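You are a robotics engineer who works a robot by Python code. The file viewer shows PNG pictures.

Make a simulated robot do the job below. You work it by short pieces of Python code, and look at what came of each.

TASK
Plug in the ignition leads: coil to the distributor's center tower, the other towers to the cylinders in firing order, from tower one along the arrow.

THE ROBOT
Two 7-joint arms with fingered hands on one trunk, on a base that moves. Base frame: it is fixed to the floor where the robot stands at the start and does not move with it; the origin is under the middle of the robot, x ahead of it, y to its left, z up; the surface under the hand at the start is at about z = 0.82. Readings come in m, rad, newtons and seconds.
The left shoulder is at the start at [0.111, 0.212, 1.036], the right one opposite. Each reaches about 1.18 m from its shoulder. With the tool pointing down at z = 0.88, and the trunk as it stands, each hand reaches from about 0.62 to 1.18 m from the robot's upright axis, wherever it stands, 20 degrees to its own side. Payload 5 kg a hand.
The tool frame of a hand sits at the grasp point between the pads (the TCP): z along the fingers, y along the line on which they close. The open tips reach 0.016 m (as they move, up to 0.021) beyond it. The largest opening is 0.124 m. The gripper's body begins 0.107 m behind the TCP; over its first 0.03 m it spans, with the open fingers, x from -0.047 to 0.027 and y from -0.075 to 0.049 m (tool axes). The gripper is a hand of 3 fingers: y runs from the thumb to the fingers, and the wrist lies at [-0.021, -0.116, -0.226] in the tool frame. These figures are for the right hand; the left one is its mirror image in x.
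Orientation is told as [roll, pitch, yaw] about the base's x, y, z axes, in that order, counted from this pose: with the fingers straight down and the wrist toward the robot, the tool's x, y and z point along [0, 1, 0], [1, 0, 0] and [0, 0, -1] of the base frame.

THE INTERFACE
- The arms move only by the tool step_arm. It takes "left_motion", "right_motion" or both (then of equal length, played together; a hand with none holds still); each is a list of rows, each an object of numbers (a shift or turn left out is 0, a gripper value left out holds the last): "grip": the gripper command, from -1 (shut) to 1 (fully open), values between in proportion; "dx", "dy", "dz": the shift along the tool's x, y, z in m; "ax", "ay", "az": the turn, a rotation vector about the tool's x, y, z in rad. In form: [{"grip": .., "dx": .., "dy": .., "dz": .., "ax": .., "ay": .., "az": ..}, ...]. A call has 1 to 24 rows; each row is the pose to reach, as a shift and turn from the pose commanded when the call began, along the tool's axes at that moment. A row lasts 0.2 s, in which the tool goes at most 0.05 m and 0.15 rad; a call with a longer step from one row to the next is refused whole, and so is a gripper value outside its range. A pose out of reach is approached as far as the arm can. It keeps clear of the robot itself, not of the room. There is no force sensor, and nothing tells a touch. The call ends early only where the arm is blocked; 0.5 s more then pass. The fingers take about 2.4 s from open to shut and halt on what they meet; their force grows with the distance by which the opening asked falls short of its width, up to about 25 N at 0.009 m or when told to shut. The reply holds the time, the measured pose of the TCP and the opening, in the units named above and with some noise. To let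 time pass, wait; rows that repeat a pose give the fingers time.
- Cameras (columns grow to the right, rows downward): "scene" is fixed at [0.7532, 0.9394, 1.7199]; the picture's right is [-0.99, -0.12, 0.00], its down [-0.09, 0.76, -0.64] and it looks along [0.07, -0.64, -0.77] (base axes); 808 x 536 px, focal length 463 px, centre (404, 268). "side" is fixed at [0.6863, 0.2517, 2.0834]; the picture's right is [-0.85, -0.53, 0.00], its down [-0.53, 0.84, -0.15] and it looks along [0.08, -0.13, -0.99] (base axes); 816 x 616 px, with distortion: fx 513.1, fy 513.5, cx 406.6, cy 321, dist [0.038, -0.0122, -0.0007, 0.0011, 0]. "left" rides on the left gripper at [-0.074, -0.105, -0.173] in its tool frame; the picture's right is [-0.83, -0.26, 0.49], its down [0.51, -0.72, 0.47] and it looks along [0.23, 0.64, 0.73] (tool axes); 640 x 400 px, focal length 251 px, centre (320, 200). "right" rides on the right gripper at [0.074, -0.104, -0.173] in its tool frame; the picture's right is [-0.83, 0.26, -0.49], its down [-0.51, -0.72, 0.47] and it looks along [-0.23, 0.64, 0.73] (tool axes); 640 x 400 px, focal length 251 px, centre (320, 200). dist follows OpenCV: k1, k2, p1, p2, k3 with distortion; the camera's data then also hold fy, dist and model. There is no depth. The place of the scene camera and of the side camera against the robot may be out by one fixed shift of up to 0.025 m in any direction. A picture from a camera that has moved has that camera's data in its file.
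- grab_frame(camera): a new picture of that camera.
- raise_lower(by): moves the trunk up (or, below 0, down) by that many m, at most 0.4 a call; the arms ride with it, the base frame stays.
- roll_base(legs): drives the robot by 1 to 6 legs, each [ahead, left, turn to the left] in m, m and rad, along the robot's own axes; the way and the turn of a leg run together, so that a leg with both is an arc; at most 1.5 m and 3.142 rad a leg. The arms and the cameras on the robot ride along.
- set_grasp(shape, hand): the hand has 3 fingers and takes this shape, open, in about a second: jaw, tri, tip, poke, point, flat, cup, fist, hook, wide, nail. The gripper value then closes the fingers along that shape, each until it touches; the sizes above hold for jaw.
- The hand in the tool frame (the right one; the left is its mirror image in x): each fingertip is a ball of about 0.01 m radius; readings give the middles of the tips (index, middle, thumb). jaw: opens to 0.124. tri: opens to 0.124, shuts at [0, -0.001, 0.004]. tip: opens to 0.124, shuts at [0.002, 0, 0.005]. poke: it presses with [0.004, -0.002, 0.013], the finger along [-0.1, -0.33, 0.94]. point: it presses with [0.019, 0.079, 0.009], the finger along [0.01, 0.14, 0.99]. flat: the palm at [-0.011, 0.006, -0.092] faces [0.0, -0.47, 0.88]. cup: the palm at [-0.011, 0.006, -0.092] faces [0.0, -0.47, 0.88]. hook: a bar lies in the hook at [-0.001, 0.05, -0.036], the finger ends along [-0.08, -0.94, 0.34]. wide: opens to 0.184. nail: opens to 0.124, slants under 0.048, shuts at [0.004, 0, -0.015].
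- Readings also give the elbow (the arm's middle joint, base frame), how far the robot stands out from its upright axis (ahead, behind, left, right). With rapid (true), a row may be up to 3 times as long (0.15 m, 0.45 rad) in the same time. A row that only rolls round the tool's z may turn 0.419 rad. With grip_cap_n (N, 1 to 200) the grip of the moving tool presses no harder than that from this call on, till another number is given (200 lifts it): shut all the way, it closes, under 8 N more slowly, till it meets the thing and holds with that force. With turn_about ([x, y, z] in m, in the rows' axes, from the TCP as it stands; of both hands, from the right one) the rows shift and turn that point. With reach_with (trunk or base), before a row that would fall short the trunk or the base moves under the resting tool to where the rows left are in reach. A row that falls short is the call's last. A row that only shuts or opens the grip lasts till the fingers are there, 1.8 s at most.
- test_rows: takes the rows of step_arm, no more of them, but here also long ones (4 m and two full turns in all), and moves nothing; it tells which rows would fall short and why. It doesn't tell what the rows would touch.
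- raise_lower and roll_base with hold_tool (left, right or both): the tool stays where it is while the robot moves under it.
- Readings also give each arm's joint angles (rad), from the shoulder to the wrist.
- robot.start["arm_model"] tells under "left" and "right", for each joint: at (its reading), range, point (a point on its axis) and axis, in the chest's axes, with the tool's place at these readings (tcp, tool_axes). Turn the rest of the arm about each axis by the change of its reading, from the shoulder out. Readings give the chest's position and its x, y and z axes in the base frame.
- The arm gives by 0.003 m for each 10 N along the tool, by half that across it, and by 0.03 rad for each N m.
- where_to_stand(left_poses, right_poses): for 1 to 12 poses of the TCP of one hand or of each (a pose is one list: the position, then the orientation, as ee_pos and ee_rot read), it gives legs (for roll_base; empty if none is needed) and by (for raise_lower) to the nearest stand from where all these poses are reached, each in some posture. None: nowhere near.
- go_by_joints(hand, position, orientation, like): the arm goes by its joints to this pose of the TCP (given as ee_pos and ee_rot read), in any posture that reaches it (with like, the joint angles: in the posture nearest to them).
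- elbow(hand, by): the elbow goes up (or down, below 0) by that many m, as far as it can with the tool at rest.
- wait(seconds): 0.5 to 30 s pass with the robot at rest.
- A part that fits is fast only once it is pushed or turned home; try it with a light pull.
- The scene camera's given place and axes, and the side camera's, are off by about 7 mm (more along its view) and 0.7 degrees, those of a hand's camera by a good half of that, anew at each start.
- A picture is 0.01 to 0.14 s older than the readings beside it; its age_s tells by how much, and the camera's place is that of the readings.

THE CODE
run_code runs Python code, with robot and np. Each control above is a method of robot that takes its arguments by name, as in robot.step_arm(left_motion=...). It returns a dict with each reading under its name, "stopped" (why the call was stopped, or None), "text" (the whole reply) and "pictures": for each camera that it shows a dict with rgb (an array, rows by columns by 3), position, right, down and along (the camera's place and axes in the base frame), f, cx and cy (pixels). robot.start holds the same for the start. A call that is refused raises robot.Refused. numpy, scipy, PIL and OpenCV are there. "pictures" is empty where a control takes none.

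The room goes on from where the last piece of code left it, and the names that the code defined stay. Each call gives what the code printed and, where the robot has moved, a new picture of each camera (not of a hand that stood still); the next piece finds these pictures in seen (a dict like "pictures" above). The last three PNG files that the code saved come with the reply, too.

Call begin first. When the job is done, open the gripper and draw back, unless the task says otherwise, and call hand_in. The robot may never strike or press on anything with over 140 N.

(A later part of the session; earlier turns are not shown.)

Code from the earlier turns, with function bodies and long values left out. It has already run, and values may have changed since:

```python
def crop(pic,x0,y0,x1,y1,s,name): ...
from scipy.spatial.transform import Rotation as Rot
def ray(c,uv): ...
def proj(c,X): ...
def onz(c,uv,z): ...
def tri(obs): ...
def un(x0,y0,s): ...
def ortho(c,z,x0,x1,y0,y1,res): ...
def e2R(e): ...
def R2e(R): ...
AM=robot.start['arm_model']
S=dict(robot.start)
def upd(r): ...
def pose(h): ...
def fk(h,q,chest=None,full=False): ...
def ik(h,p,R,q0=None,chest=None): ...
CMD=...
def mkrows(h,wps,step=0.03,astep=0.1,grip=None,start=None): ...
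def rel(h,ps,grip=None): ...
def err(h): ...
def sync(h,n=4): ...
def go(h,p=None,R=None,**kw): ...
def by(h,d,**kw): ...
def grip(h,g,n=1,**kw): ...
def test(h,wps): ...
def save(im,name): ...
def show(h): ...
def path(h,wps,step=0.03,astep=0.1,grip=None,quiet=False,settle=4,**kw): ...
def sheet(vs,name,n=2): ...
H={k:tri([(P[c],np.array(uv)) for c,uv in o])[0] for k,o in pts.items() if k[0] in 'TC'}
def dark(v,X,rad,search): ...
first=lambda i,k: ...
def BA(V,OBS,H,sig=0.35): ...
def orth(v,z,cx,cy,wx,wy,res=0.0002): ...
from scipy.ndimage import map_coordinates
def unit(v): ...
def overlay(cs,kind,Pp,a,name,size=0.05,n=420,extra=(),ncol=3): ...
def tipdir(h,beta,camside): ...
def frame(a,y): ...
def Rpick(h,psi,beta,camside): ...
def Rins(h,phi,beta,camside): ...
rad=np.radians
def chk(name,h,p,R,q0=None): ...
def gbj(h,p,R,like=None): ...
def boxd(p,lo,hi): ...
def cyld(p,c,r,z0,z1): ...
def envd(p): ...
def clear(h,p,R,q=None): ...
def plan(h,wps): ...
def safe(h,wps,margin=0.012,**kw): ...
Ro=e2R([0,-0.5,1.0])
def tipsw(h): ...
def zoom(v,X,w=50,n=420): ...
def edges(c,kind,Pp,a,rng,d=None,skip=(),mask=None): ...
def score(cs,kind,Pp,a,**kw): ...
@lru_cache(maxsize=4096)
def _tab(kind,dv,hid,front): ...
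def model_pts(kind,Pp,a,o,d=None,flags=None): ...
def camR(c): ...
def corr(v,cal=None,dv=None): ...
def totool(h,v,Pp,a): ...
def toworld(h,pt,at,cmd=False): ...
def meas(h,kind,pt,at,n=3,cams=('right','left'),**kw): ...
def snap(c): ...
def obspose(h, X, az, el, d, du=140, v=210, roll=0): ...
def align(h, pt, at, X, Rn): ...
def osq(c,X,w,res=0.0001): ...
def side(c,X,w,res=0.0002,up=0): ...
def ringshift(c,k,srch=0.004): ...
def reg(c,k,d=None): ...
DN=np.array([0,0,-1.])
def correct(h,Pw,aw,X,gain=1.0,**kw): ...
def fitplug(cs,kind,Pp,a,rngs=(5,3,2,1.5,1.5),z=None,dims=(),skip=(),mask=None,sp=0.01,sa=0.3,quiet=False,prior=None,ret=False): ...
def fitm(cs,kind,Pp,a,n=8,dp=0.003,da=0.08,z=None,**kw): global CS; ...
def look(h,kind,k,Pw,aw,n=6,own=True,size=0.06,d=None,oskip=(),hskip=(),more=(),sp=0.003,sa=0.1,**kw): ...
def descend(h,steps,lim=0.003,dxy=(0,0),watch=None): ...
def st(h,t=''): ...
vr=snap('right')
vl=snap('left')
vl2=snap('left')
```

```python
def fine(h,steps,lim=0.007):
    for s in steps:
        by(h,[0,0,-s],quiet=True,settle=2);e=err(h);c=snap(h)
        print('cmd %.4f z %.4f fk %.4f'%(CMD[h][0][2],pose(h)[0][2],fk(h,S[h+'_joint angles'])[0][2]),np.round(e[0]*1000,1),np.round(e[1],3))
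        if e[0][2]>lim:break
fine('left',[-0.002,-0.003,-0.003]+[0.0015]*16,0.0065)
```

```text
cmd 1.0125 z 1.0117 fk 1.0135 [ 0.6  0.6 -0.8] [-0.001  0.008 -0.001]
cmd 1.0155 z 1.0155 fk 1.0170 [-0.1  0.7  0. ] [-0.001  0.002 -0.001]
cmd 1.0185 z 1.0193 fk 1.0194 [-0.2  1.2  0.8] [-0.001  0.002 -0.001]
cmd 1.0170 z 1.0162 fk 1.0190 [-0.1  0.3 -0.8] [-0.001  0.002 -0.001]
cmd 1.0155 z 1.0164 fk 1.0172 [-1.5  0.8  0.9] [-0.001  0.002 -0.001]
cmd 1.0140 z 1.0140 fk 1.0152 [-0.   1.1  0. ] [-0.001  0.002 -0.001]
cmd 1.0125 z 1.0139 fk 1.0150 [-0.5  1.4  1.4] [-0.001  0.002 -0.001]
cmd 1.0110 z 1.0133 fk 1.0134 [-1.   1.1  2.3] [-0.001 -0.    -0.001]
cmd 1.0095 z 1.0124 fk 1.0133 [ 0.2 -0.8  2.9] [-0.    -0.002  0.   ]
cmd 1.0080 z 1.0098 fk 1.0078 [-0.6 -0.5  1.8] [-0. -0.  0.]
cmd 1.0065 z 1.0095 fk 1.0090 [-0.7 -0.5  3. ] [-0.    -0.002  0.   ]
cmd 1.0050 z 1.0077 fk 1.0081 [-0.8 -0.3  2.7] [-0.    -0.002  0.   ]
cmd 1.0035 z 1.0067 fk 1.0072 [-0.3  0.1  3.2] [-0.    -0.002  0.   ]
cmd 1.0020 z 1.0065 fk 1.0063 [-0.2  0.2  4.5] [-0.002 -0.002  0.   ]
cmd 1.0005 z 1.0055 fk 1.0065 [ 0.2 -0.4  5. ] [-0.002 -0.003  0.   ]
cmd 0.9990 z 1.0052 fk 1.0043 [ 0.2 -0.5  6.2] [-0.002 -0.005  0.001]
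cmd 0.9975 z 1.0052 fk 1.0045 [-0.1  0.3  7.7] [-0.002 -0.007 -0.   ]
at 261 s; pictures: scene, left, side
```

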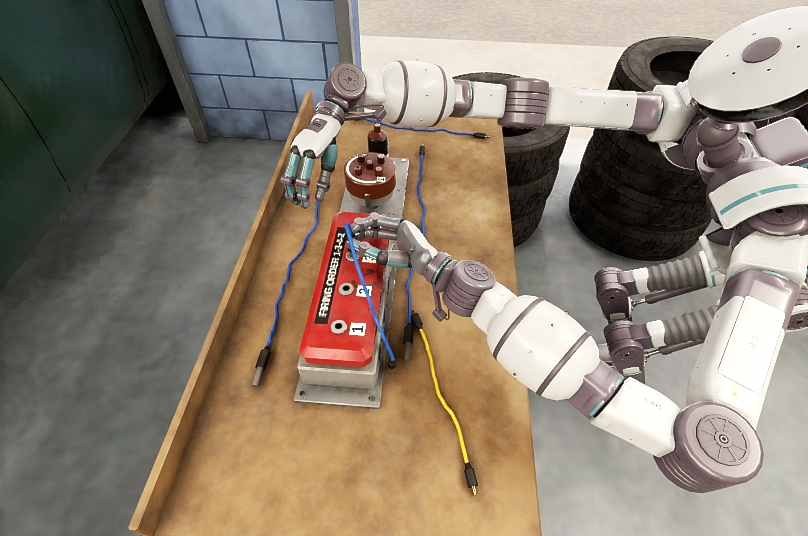

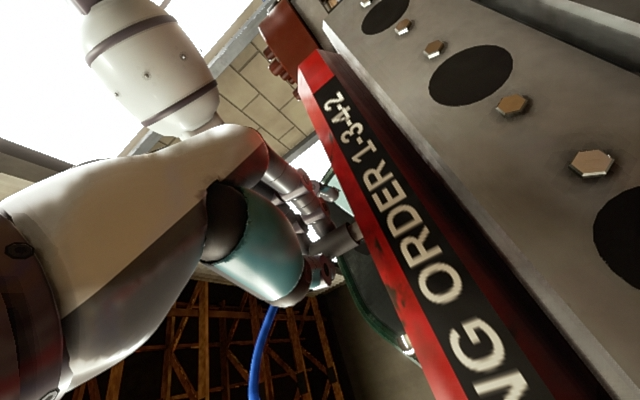

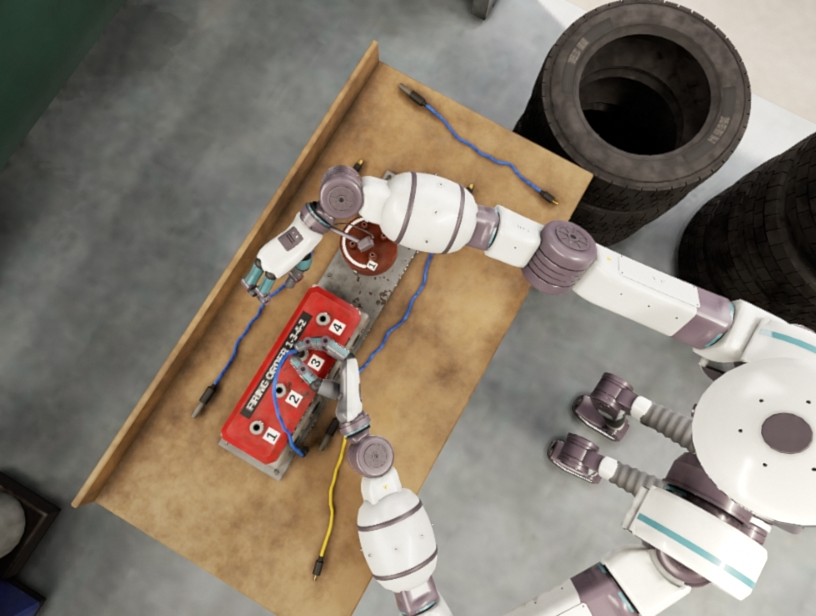

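```python
by('left',[0,0,0.0025],quiet=True)
p0,Rk=CMD['left'];piv=H['C3']+[0,0,-0.008]
for rv in([0.02,0,0],[-0.02,0,0],[0,0.02,0],[0,-0.02,0],[0,0,0.06],[0,0,-0.06],[0,0,0]):
    Rr=Rot.from_rotvec(rv).as_matrix();go('left',piv+Rr@(p0-piv),Rr@Rk,quiet=True,settle=3);st('left',str(rv))
fine('left',[-0.003,-0.002,-0.002])
```

```text
[0.02, 0, 0] pos [0.9289 0.2882 1.0053] err [-0.2  1.2  5.3] [-0.003 -0.004  0.004] gap 0.0113 fkz 1.0042
[-0.02, 0, 0] pos [0.9285 0.2889 1.0047] err [-0.6 -0.3  4.7] [ 0.006 -0.004 -0.001] gap 0.0113 fkz 1.0049
[0, 0.02, 0] pos [0.9291 0.2884 1.0048] err [-1.1  0.3  4.7] [-0.003 -0.006  0.002] gap 0.0113 fkz 1.0038
[0, -0.02, 0] pos [0.9301 0.288  1.0038] err [ 2.  -0.1  3.9] [-0.001 -0.002  0.002] gap 0.0112 fkz 1.0054
[0, 0, 0.06] pos [0.93   0.2872 1.0037] err [ 0.9 -0.6  3.7] [ 0.002 -0.009 -0.   ] gap 0.0112 fkz 1.0048
[0, 0, -0.06] pos [0.9295 0.2884 1.0035] err [ 0.4 -0.   3.5] [-0.006 -0.007  0.004] gap 0.0113 fkz 1.0033
[0, 0, 0] pos [0.929  0.2878 1.0037] err [-0.1 -0.3  3.7] [ 0.002 -0.004 -0.001] gap 0.0113 fkz 1.0041
cmd 1.0030 z 1.0039 fk 1.0048 [ 0.2 -0.2  0.9] [ 0.002 -0.    -0.004]
cmd 1.0050 z 1.0044 fk 1.0056 [ 0.4  0.3 -0.6] [ 0.004  0.002 -0.001]
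cmd 1.0070 z 1.0056 fk 1.0047 [ 1.3 -0.7 -1.4] [ 0.002  0.009 -0.002]
at 271 s; pictures: scene, side
```

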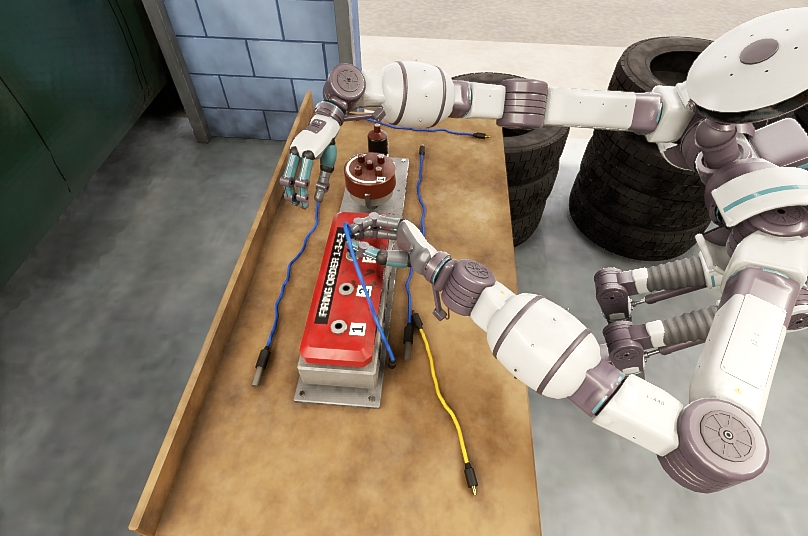

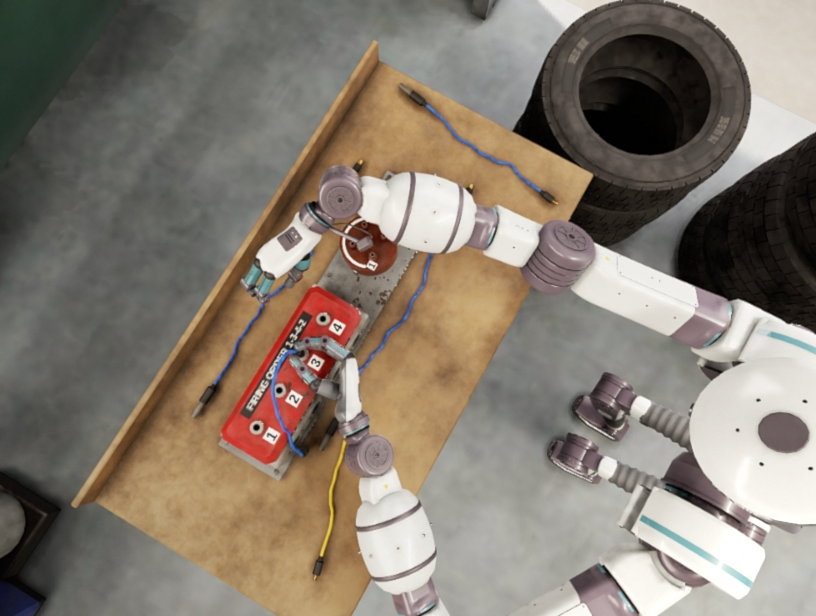

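```python
by('left',[0,0,-0.003],quiet=True)
grip('left',-0.45,3)
by('left',CMD['left'][1]@np.array([0,0,-0.07])+[0,0,0.01],step=0.015)
vr=snap('right');vl=snap('left')
cs=[reg(corr(vr),'C4'),dict(corr(vl),free=0.0015)]
Pw,aw=fitm(cs,'boot',H['C3']+[0,0,0.018],DN,n=4,dp=0.001,skip=('tip',));print(Pw-H['C3'])
overlay(CS,'boot',Pw,aw,'a.png',0.07,n=450,extra=[H['C3']])
```

```text
left gap 0.0341 [[-0.0116, 0.0266, 0.0049], [0.0115, 0.0273, 0.0051], [-0.0004, -0.0277, 0.0033]] None
left at [0.8604 0.2831 1.0067] err mm [ 0.7  0.9 -0.6] rad [ 0.005  0.001 -0.005] gap 0.0341 q [2.026, 1.272, -1.4, 2.04, -0.494, -0.215, 0.368]
reg right C4 [ 0.2 -1.8  0. ]
score 63.1 boot P [0.9345 0.2886 0.9717] a [-0.0074  0.0141 -0.9999] sd mm [0.2 1.1 0.7] [0.006 0.008 0.01 ] off [[-0.1, -1.5, -1.6]]
[-0.0003  0.0006  0.0166]
at 275 s; pictures: scene, left, side, a.png
```

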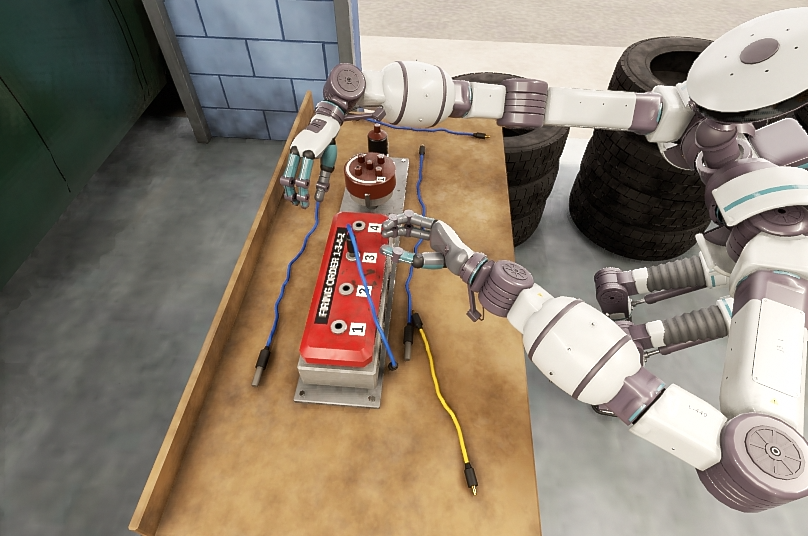

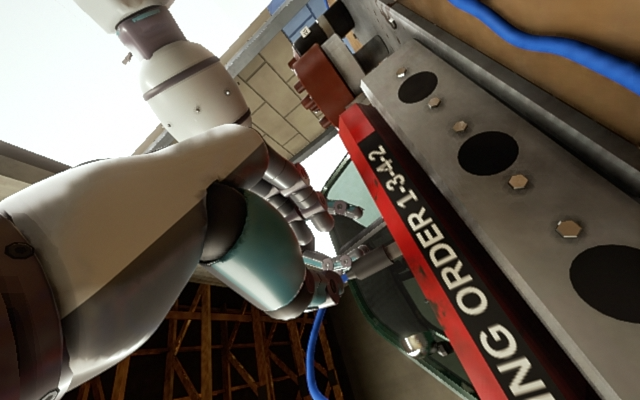

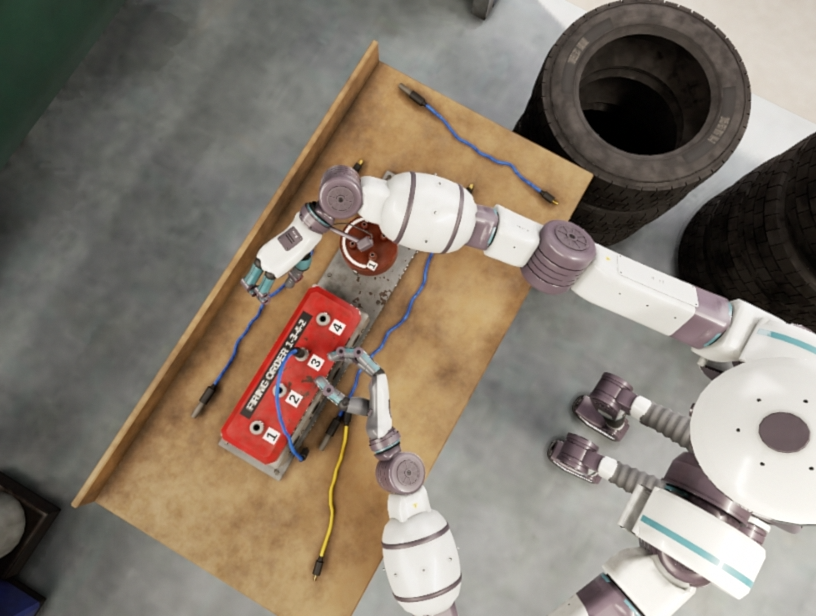

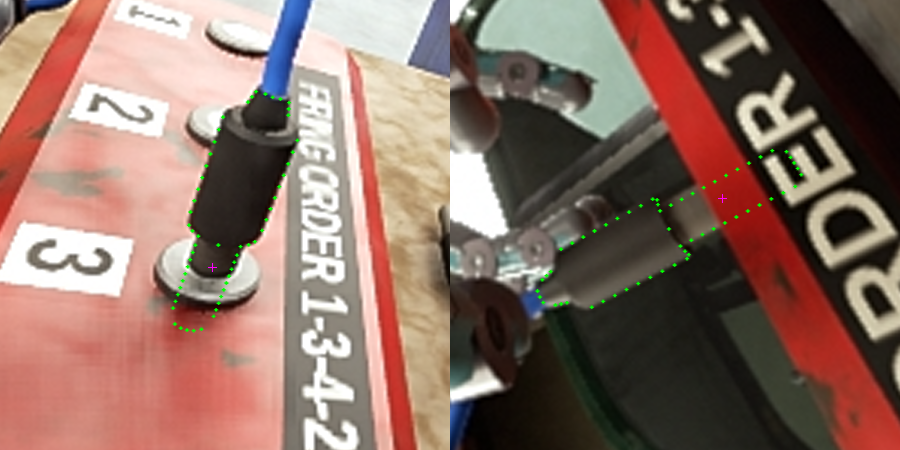

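```python
safe('right',[([0.95,0.0,1.12],Ro),([0.8,-0.2,1.1],e2R([0,-0.3,0.4]))])
Rl=CMD['left'][1]
safe('left',[([0.76,0.29,1.04],Rl),([0.72,0.40,1.03],e2R([0.3,-0.7,0])),([0.75,0.56,0.93],e2R([0,-0.5,0]))])
vl=snap('left');crop(vl,320,50,640,350,3,'a.png')
```

```text
plan right ikerr 0.0000 q [ 2.33  0.99 -1.14  1.9   1.31 -1.21  0.55] [(0.07, 'tips', 'engine'), (0.086, 'thumb', 'engine'), (0.1, 'thumbbase', 'towers')]
right at [ 0.7988 -0.2005  1.1009] err mm [-1.2 -0.5  0.9] rad [ 0.002 -0.001 -0.001] gap 0.0429 q [2.382, 1.011, -1.241, 1.909, 1.319, -1.152, 0.567]
plan left ikerr 0.0000 q [ 2.04  1.64 -1.34  1.97  1.01 -0.56  0.66] [(0.051, 'tips', 'engine'), (0.057, 'fingers', 'engine'), (0.073, 'thumb', 'engine')]
left at [0.7507 0.5593 0.929 ] err mm [ 0.7 -0.7 -1. ] rad [ 0.    -0.001  0.001] gap 0.0341 q [1.894, 1.641, -1.192, 1.969, 1.002, -0.555, 0.674]
at 287 s; pictures: scene, right, left, side, a.png
```

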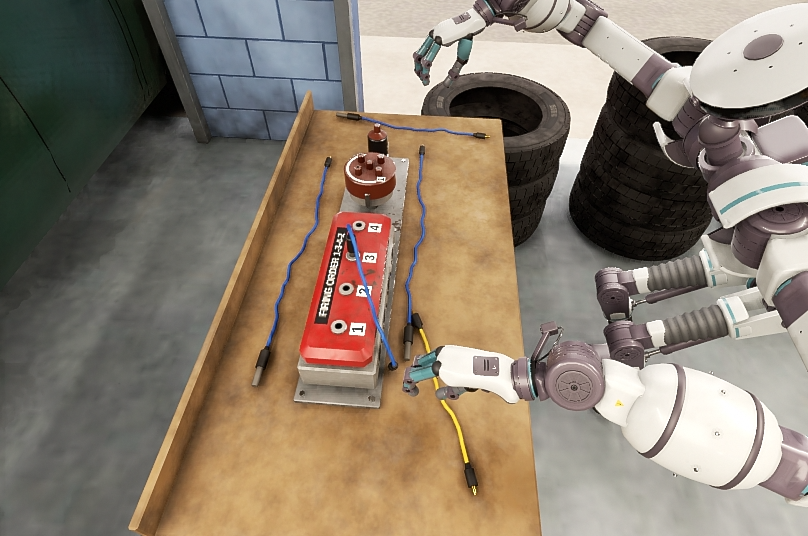

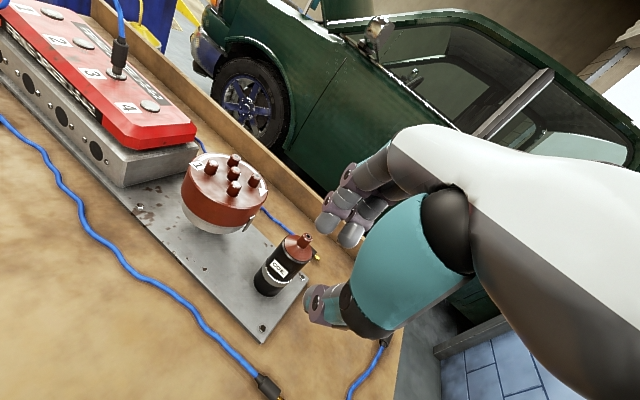

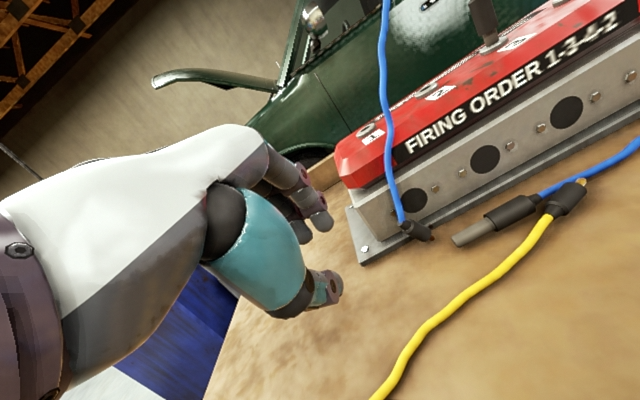

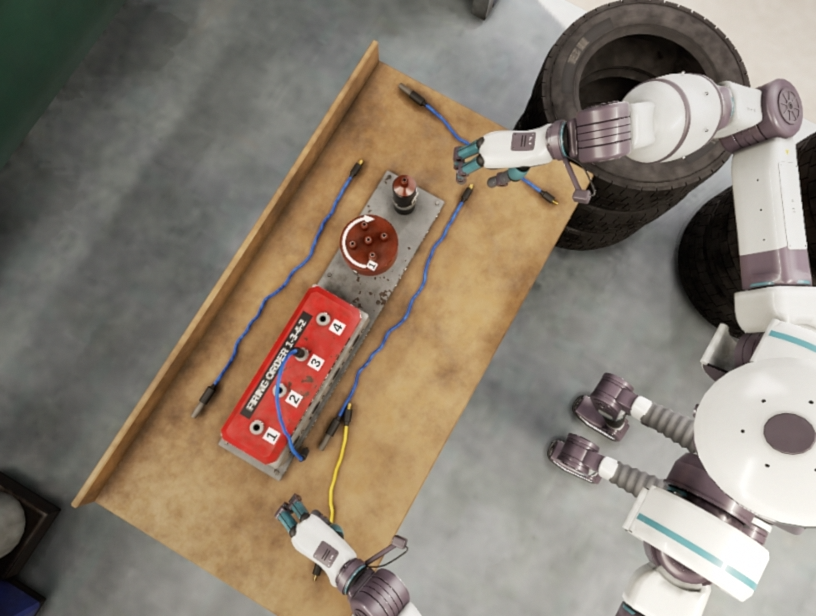

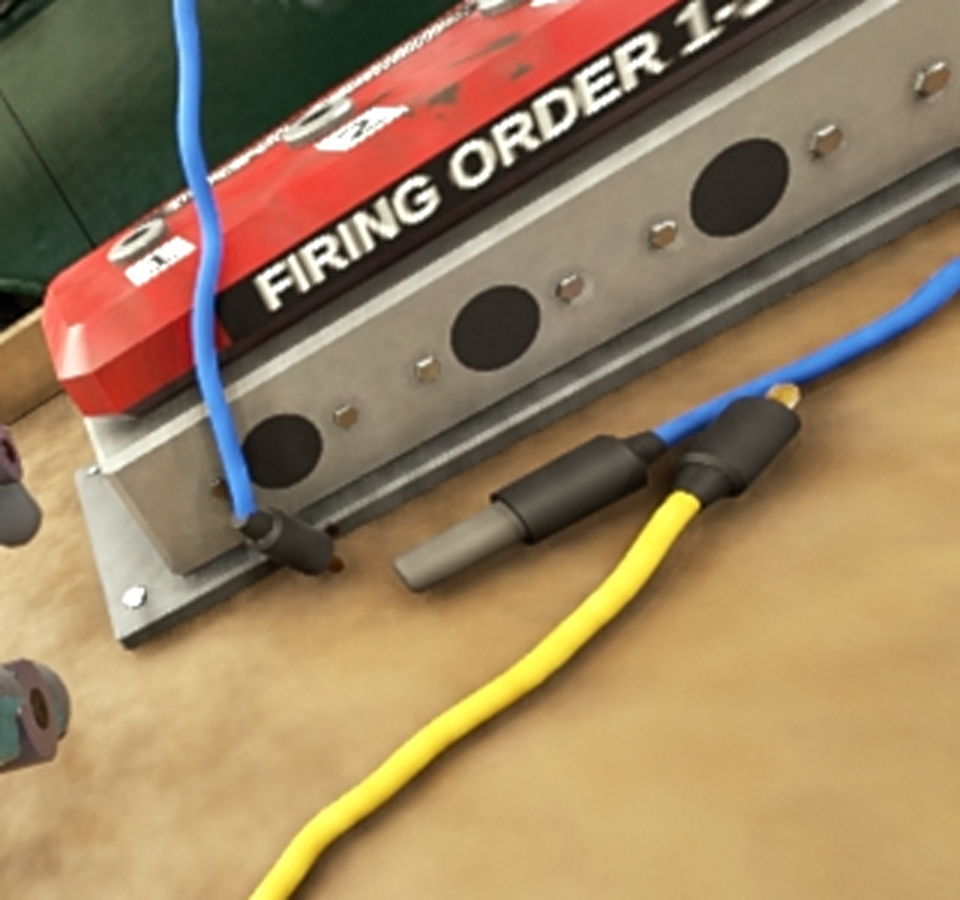

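```python
from scipy.ndimage import distance_transform_edt,gaussian_filter
def cmask(c,col='blue'):
    im=c['rgb'].astype(int);r,g,bb=im[...,0],im[...,1],im[...,2]
    return ((bb-r>45)&(bb-g>22)) if col=='blue' else ((r-bb>95)&(g-bb>95)&(g>0.8*r))
def cdist(c,col='blue'):
    m=cmask(c,col);return gaussian_filter(distance_transform_edt(~m)-distance_transform_edt(m),0.7)
def cablept(c,uv,others,col='blue',rng=(0.1,0.7),snapto=True):
    uv=np.array(uv,float)
    if snapto:
        ys,xs=np.nonzero(cmask(c,col));q=np.c_[xs,ys]
        for it in range(3):
            d=np.linalg.norm(q-uv,axis=1);uv=q[d<max(7,d.min()+3)].mean(0)
    o,d=ray(c,uv);ts=np.arange(*rng,0.001);X=o+ts[:,None]*d;tot=0
    for k in others:
        q=proj(k,X);D=cdist(k,col);dep=(X-k['position'])@k['along']
        tot=tot+map_coordinates(D,[q[:,1],q[:,0]],order=1,cval=30)*dep/k['f']*1000
    tot=tot+(X[:,2]<0.815)*100
    j=tot.argmin();return X[j],round(float(tot[j]),1)
def fixed(): return [corr(snap('scene')),corr(snap('side'))]
F=fixed();cl=corr(vl)
for uv in[(402,220),(397,200),(391,180),(388,160),(391,130),(386,100),(383,60),(386,20)]:
    print(uv,*cablept(cl,uv,F))
```

```text
(402, 220) [0.8242 0.4868 0.8739] -6.9
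(397, 200) [0.8282 0.4818 0.8905] -5.9
(391, 180) [0.8369 0.4759 0.9125] -7.3
(388, 160) [0.8434 0.4676 0.9319] -7.4
(391, 130) [0.8591 0.4484 0.954 ] -4.7
(386, 100) [0.8662 0.4394 0.9832] -3.4
(383, 60) [0.8793 0.4197 1.0172] -4.0
(386, 20) [0.8941 0.3969 1.0473] -3.2
at 287 s; pictures: none, as the robot has not moved
```

```python
def Rcable(h,u,phi):
    # tool x along the cable (camera on the upper side), z toward azimuth phi
    u=unit(u);u=u if u[2]>0 else -u;x=u if h=='right' else -u
    z=np.array([np.cos(phi),np.sin(phi),0]);z=unit(z-(z@u)*u);return np.c_[x,np.cross(z,x),z]
Cc=np.array([0.868,0.4365,0.988]);Rc=Rcable('left',[0.3,-0.42,0.86],rad(-55))
grip('left',-0.3,2)
safe('left',[([0.76,0.56,1.02],e2R([0,-0.5,0])),(Cc-Rc[:,2]*0.06,Rc)])
vl=snap('left');cl=corr(vl);print(proj(cl,Cc))
F=fixed()
X,s=cablept(cl,proj(cl,Cc),F);print(X,s)
```

```text
left gap 0.0413 [[-0.0118, 0.0308, 0.0045], [0.0125, 0.0313, 0.0049], [-0.0002, -0.0332, 0.0038]] None
plan left ikerr 0.0000 q [ 1.94  1.44 -1.09  1.76  1.45 -0.62  1.36] [(0.052, 'tips', 'engine'), (0.058, 'fingers', 'engine'), (0.076, 'knuckle', 'engine')]
left at [0.8382 0.478  1.0203] err mm [-0.4 -0.7  1.4] rad [-0.001 -0.004 -0.008] gap 0.0413 q [1.854, 1.429, -1.007, 1.759, 1.447, -0.623, 1.344]
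[345.6173 268.2102]
[0.8675 0.4353 0.9874] -1.6
at 292 s; pictures: scene, left, side
```

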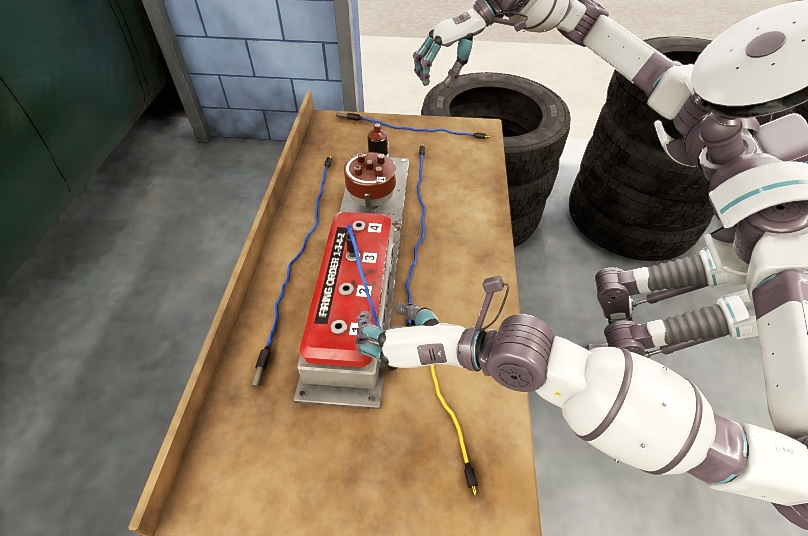

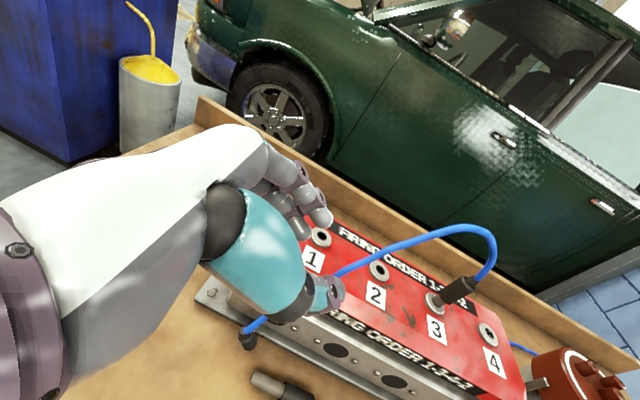

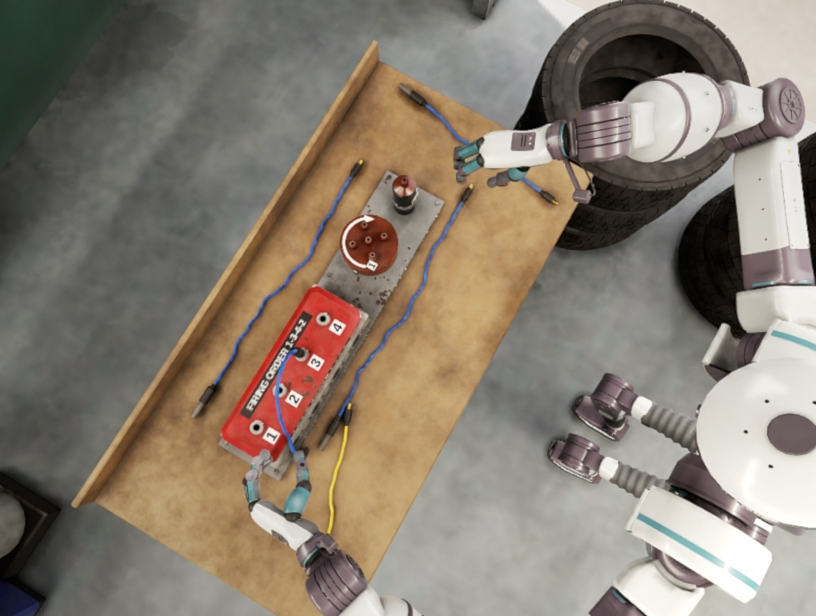

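```python
safe('left',[(X-Rc[:,2]*0.002,Rc)],margin=0.003,step=0.015)
grip('left',-1,3,grip_cap_n=6)
by('left',[0,0,0.05],step=0.015)
p0,Rk=CMD['left'];c3=np.r_[H['C3'][:2],0]
wps=[]
for th in(25,50,75,100,112):
    Rr=Rot.from_euler('z',rad(th)).as_matrix();wps.append((c3+Rr@(p0-c3),Rot.from_euler('z',rad(th*0.7)).as_matrix()@Rk))
print(wps[-1][0])
if S['left_finger_gap']>0.002: safe('left',wps,step=0.015,astep=0.06)
```

```text
plan left ikerr 0.0000 q [ 1.83  1.35 -1.03  1.77  1.27 -0.61  1.5 ] [(0.019, 'tips', 'engine'), (0.027, 'fingers', 'engine'), (0.039, 'knuckle', 'engine')]
left at [0.8678 0.4373 0.9869] err mm [ 1.3  0.6 -1.5] rad [-0.001 -0.004 -0.008] gap 0.0413 q [1.824, 1.346, -1.018, 1.765, 1.283, -0.607, 1.477]
left gap 0.0 [[-0.0117, 0.0076, 0.0061], [0.0129, 0.006, 0.0062], [-0.0005, -0.0152, 0.0048]] None
left at [0.8685 0.4388 1.0387] err mm [2.  2.1 0.3] rad [ 0.    -0.005 -0.008] gap 0.0 q [1.876, 1.326, -0.969, 1.747, 1.328, -0.705, 1.442]
[0.8226 0.169  1.0384]
at 298 s; pictures: scene, left, side
```

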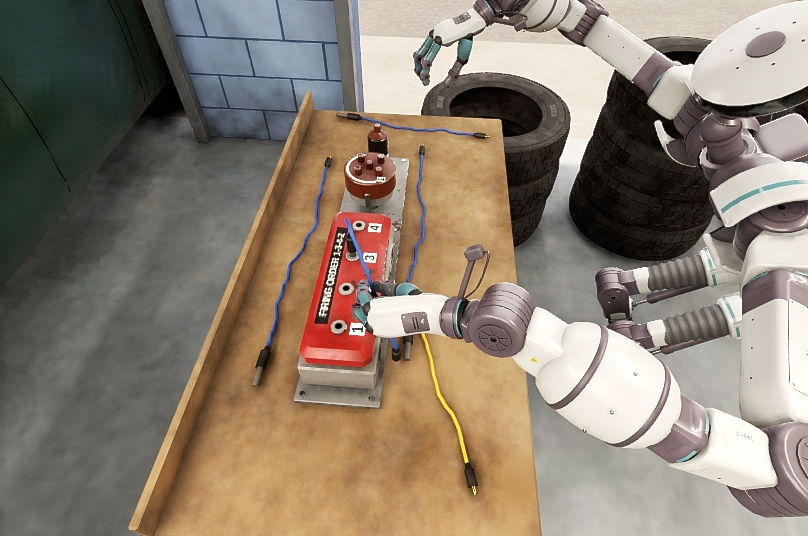

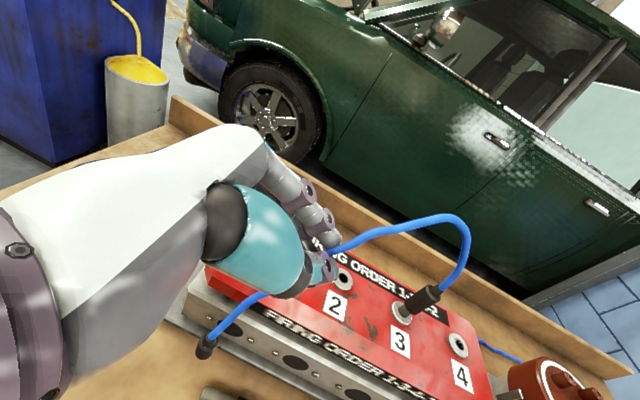

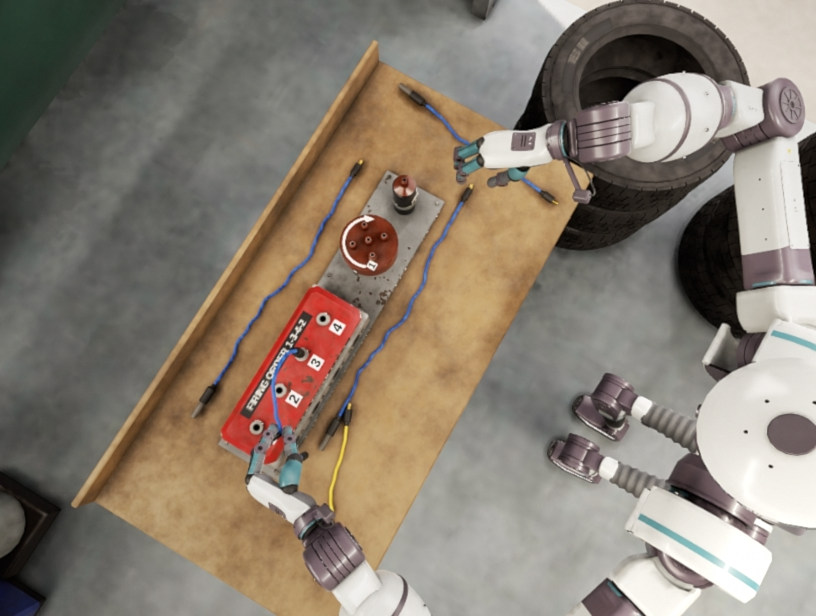

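```python
safe('left',wps,step=0.015,astep=0.06)
```

```text
plan left ikerr 0.0883 q [ 2.6   0.57 -1.78  1.79  0.9  -2.01  3.  ] [(0.07, 'tips', 'engine'), (0.077, 'fingers', 'engine'), (0.091, 'knuckle', 'engine')]
STOPPED stopped in row 22 (left hand): the arm was blocked; the commanded pose is now the measured one
time: 306.4
left_ee_pos: [0.7809, 0.242, 1.0395]
left_ee_rot: [-1.027, 0.005, 1.606]
left_finger_gap: 0.0
left_shape: tri
left_fingertips: [[-0.0135, 0.0086, 0.0054], [0.0111, 0.0078, 0.0081], [-0.0005, -0.0152, 0.0048]]
left_joint angles: [1.419, 0.077, -0.269, 2.178, -0.716, -2.012, 1.595]
left_elbow: [0.4594, 0.241, 0.7289]
right_ee_pos: [0.7989, -0.2004, 1.1007]
right_ee_rot: [0.0, -0.3, 0.4]
right_finger_gap: 0.0429
right_shape: tri
right_fingertips: [[0.0116, 0.0312, 0.0046], [-0.0138, 0.031, 0.0043], [-0.0001, -0.0324, 0.0045]]
right_joint angles: [2.379, 1.012, -1.243, 1.911, 1.318, -1.148, 0.567]
right_elbow: [0.3832, -0.5992, 1.1012]
left joints allow a turn about the tool's z of: [6.283, -0.524]
trunk travel left (down, up): [-0.24, 0.323]
robot x, y, heading: [0.002, -0.0, 0.003]
stands out: [0.869, 0.301, 0.311, 0.688]
chest position: [0.0909, 0.0007, 1.0651]
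chest axes: [[0.7894, 0.0, -0.6139], [0.0001, 1.0, 0.0], [0.6139, -0.0001, 0.7894]]
stopped in row 22 (left hand): the arm was blocked; the commanded pose is now the measured one
elbow [0.4594 0.241  0.7289] clear 0.012469416796312596
at 307 s; pictures: scene, left, side
```

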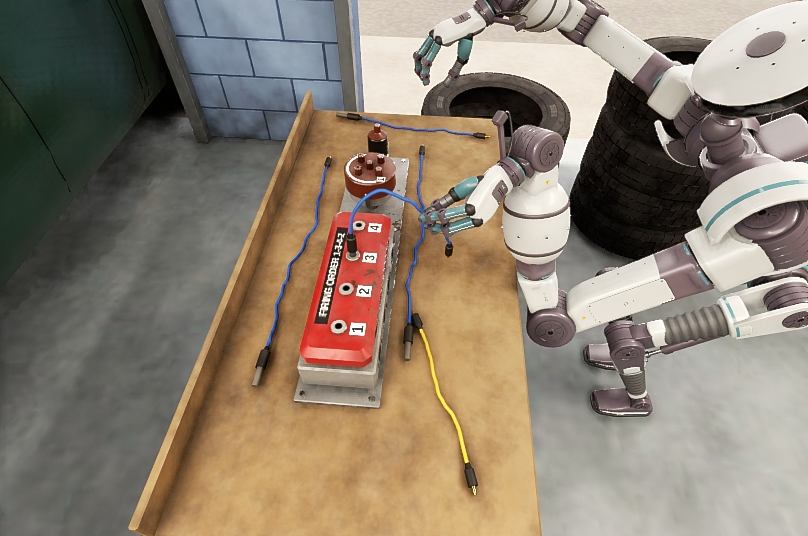

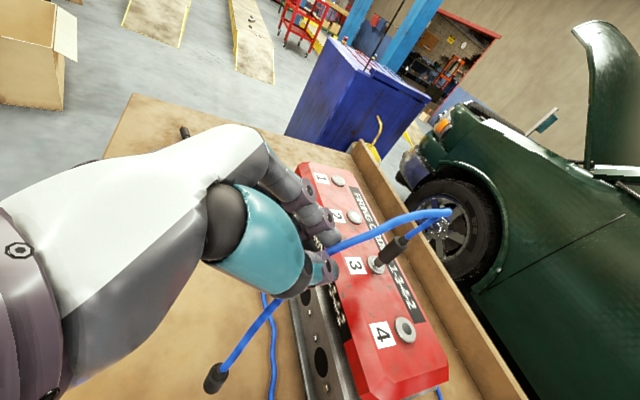

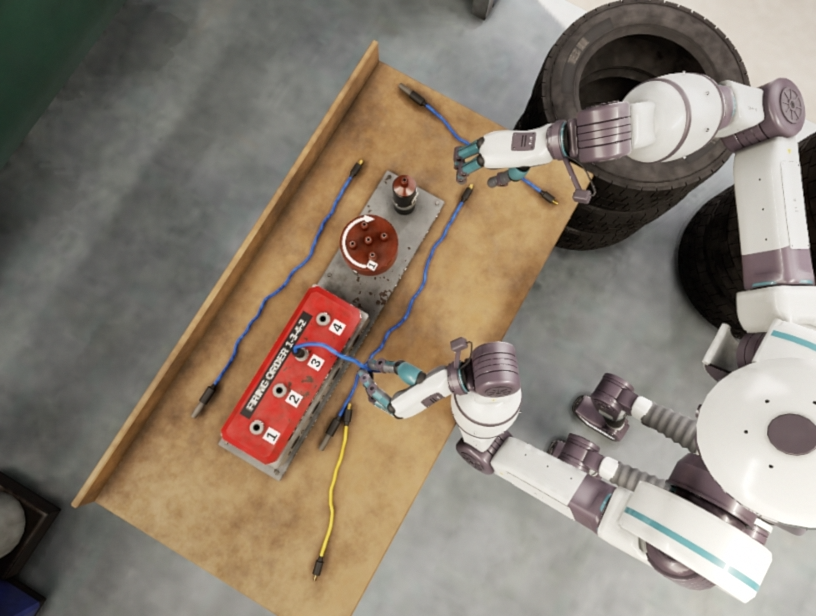

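```python
def plan(h,wps,quiet=False):
    rows=mkrows(h,wps,0.03,0.12);q=np.array(S[h+'_joint angles']);worst={};bad=0;rg=np.array(AM[h]['range']);lm=(9,0)
    for i,(p,R) in enumerate(rows):
        q,e1,e2=ik(h,p,R,q);bad=max(bad,e1+e2*0.1);m=np.minimum(q-rg[:,0],rg[:,1]-q)
        if i>1 or len(rows)<3:lm=min(lm,(round(float(m.min()),2),int(m.argmin())+1))
        for d,n,o in clear(h,p,R,q):
            if d<worst.get(n,(9,))[0]:worst[n]=(d,n,o)
    w=sorted(worst.values())
    if not quiet:print('plan',h,'ikerr %.4f'%bad,'limit',lm,'q',np.round(q,2),w[:2])
    return w[0][0],bad,lm[0]
def safe(h,wps,margin=0.012,jm=0.04,step=0.03,astep=0.1,settle=4,**kw):
    wps=[(np.array(p,float),R) for p,R in wps]
    d,bad,lm=plan(h,wps)
    rows=mkrows(h,wps,0.1,0.3)
    if len(rows)>24: rows=mkrows(h,wps,0.3,0.8)
    t=robot.test_rows(**{h+'_motion':rel(h,rows)})['text']
    if d<margin or bad>0.002 or lm<jm or not t.startswith('every row is in reach'):
        print('NOT MOVED',t[:400]);return False
    rows=mkrows(h,wps,step,astep)
    for i in range(0,len(rows),8):
        last=i+8>=len(rows)
        if not path(h,rows[i:i+8],step=0.05,astep=0.15,quiet=not last,settle=settle if last else 0,**kw):return False
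        c=[x for x in clear(h,*pose(h),S[h+'_joint angles']) if x[1]=='forearm'][0]
        if c[0]<0.0 and not last:print('HALT forearm',c,S[h+'_elbow']);return False
    return True
print([x for x in clear('left',*pose('left'),S['left_joint angles'])][:2])
p0,Rk=CMD['left']
go('left',p0+[0,0.0,0.01],Rot.from_euler('z',rad(-8)).as_matrix()@Rk,astep=0.05);print(S['left_elbow'])
go('left',None,Rot.from_euler('z',rad(-30)).as_matrix()@Rk,astep=0.05);print(S['left_elbow'])
r=upd(robot.elbow(hand='left',by=0.25));print(r['stopped'],S['left_elbow'],S['left_joint angles'],err('left'))
```

```text
[(-0.013, 'forearm', 'table'), (0.006, 'forearm', 'table')]
left at [0.781  0.2429 1.0489] err mm [ 0.1  0.9 -0.6] rad [-0.002  0.     0.001] gap 0.0 q [1.417, 0.08, -0.201, 2.224, -0.572, -1.974, 1.517]
[0.4617, 0.2443, 0.7306]
left at [0.7809 0.2405 1.0497] err mm [ 0.  -1.5  0.2] rad [-0.007 -0.002 -0.   ] gap 0.0 q [1.381, 0.185, -0.038, 2.279, -0.054, -1.878, 1.424]
[0.4426, 0.2971, 0.7206]
None [0.37, 0.6058, 0.9743] [1.873, 1.021, -0.897, 2.279, 0.538, -1.621, 2.391] (array([ 0.0004, -0.001 , -0.0011]), array([-0.0041, -0.0035, -0.0004]))
at 315 s; pictures: scene, left, side
```

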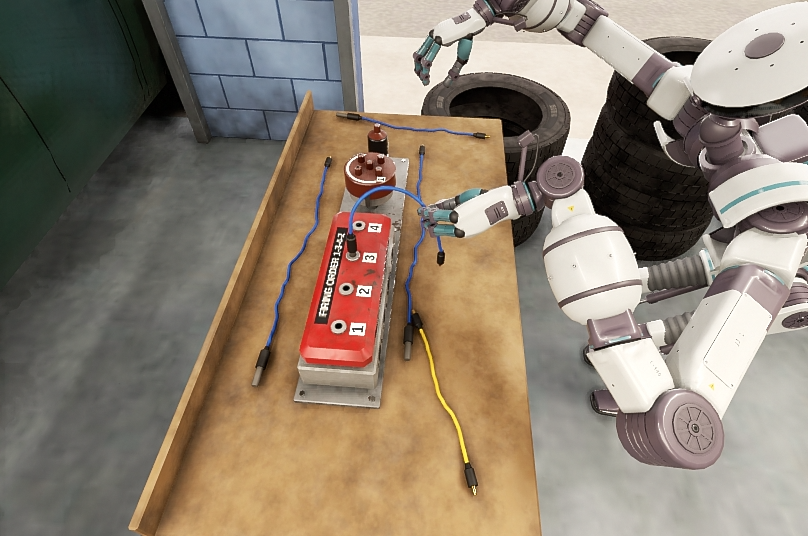

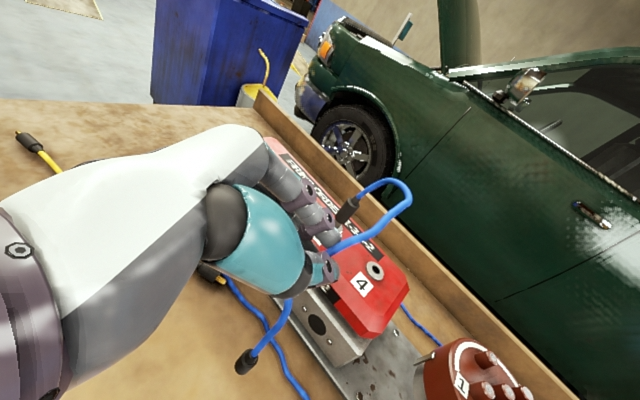

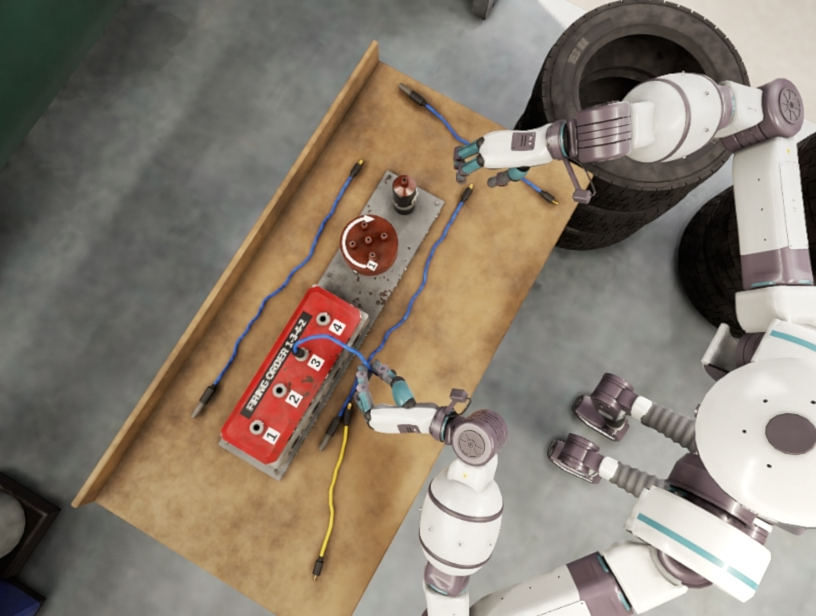

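```python
p0,Rk=CMD['left']
if safe('left',[([0.80,0.18,1.045],Rk),([0.83,0.14,1.04],Rk),([0.835,0.135,0.985],Rk)],step=0.015):
    grip('left',-0.3,3)
    safe('left',[(CMD['left'][0]-Rk[:,2]*0.07,Rk)],step=0.015)
```

```text
plan left ikerr 0.0000 limit (0.27, 6) q [ 1.87  0.76 -1.06  2.15  0.33 -1.68  2.46] [(0.028, 'tips', 'engine'), (0.035, 'fingers', 'engine')]
left at [0.8363 0.1373 0.9858] err mm [1.3 2.3 0.8] rad [-0.008 -0.004 -0.003] gap 0.0 q [1.854, 0.766, -1.049, 2.149, 0.323, -1.67, 2.459]
left gap 0.0422 [[-0.0124, 0.031, 0.0048], [0.0129, 0.0309, 0.0045], [0.0001, -0.0336, 0.0041]] None
plan left ikerr 0.0000 limit (0.23, 4) q [ 1.88  0.85 -0.99  2.28  0.42 -1.76  2.45] [(0.048, 'tips', 'engine'), (0.056, 'fingers', 'engine')]
left at [0.7854 0.1636 1.0224] err mm [3.2 0.3 1.2] rad [-0.008 -0.004 -0.003] gap 0.0425 q [1.874, 0.846, -0.981, 2.274, 0.415, -1.744, 2.449]
at 323 s; pictures: scene, left, side
```

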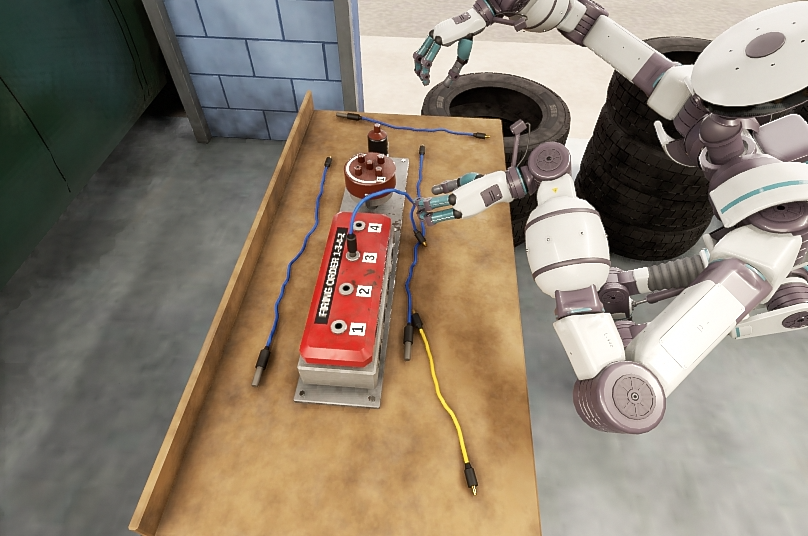

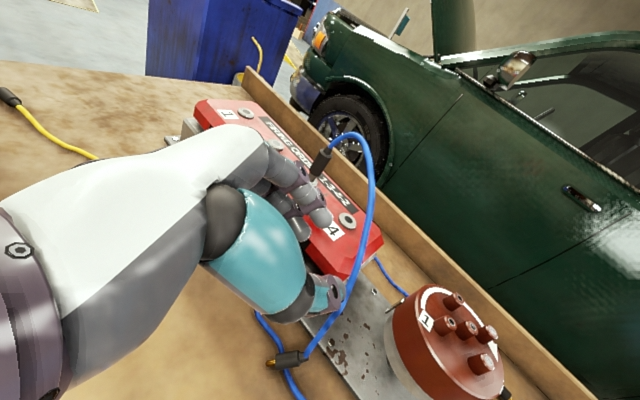

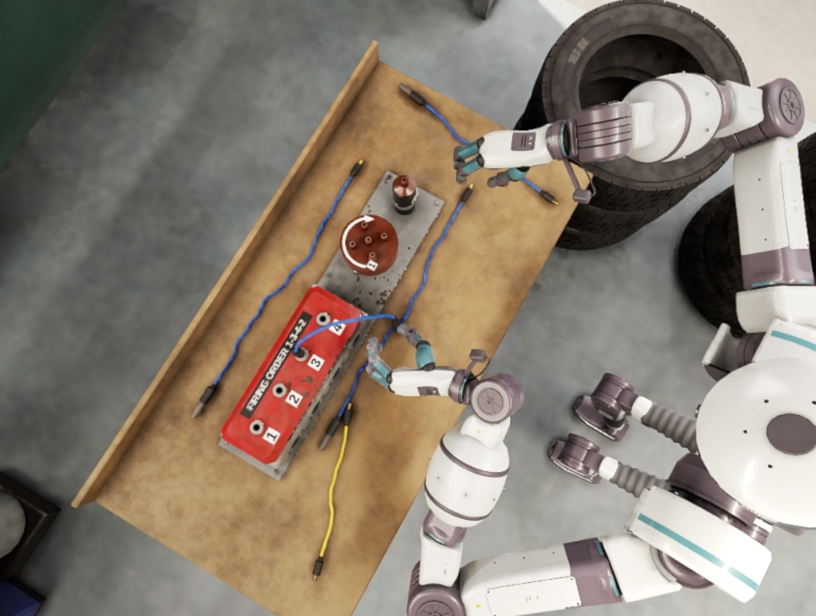

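```python
vl=snap('left');cl=corr(vl);F=fixed()
for uv in[(308,350),(320,332),(335,312),(350,285),(360,255),(369,215)]:
    print(uv,*cablept(cl,uv,F,rng=(0.15,0.4)))
RL=Rins('left',rad(-65),rad(78),0)
safe('left',[([0.74,0.24,1.02],Rk),([0.735,0.25,1.0],RL)])
vl=snap('left');cl=corr(vl);F=fixed()
```

```text
(308, 350) [0.8185 0.1003 0.8655] -3.2
(320, 332) [0.824  0.1064 0.8993] -3.0
(335, 312) [0.8217 0.1124 0.9431] -2.3
(350, 285) [0.829  0.1252 0.9813] -4.1
(360, 255) [0.839  0.14   1.0091] -6.0
(369, 215) [0.8594 0.1637 1.0365] -4.2
plan left ikerr 0.0000 limit (0.11, 4) q [ 1.54  1.45 -0.9   2.23  0.56 -0.35  2.4 ] [(0.09, 'fingers', 'engine'), (0.101, 'knuckle', 'engine')]
left at [0.7362 0.2504 1.0008] err mm [1.2 0.4 0.8] rad [-0.004  0.002  0.001] gap 0.0425 q [1.491, 1.438, -0.841, 2.231, 0.588, -0.351, 2.37]
at 326 s; pictures: scene, left, side
```

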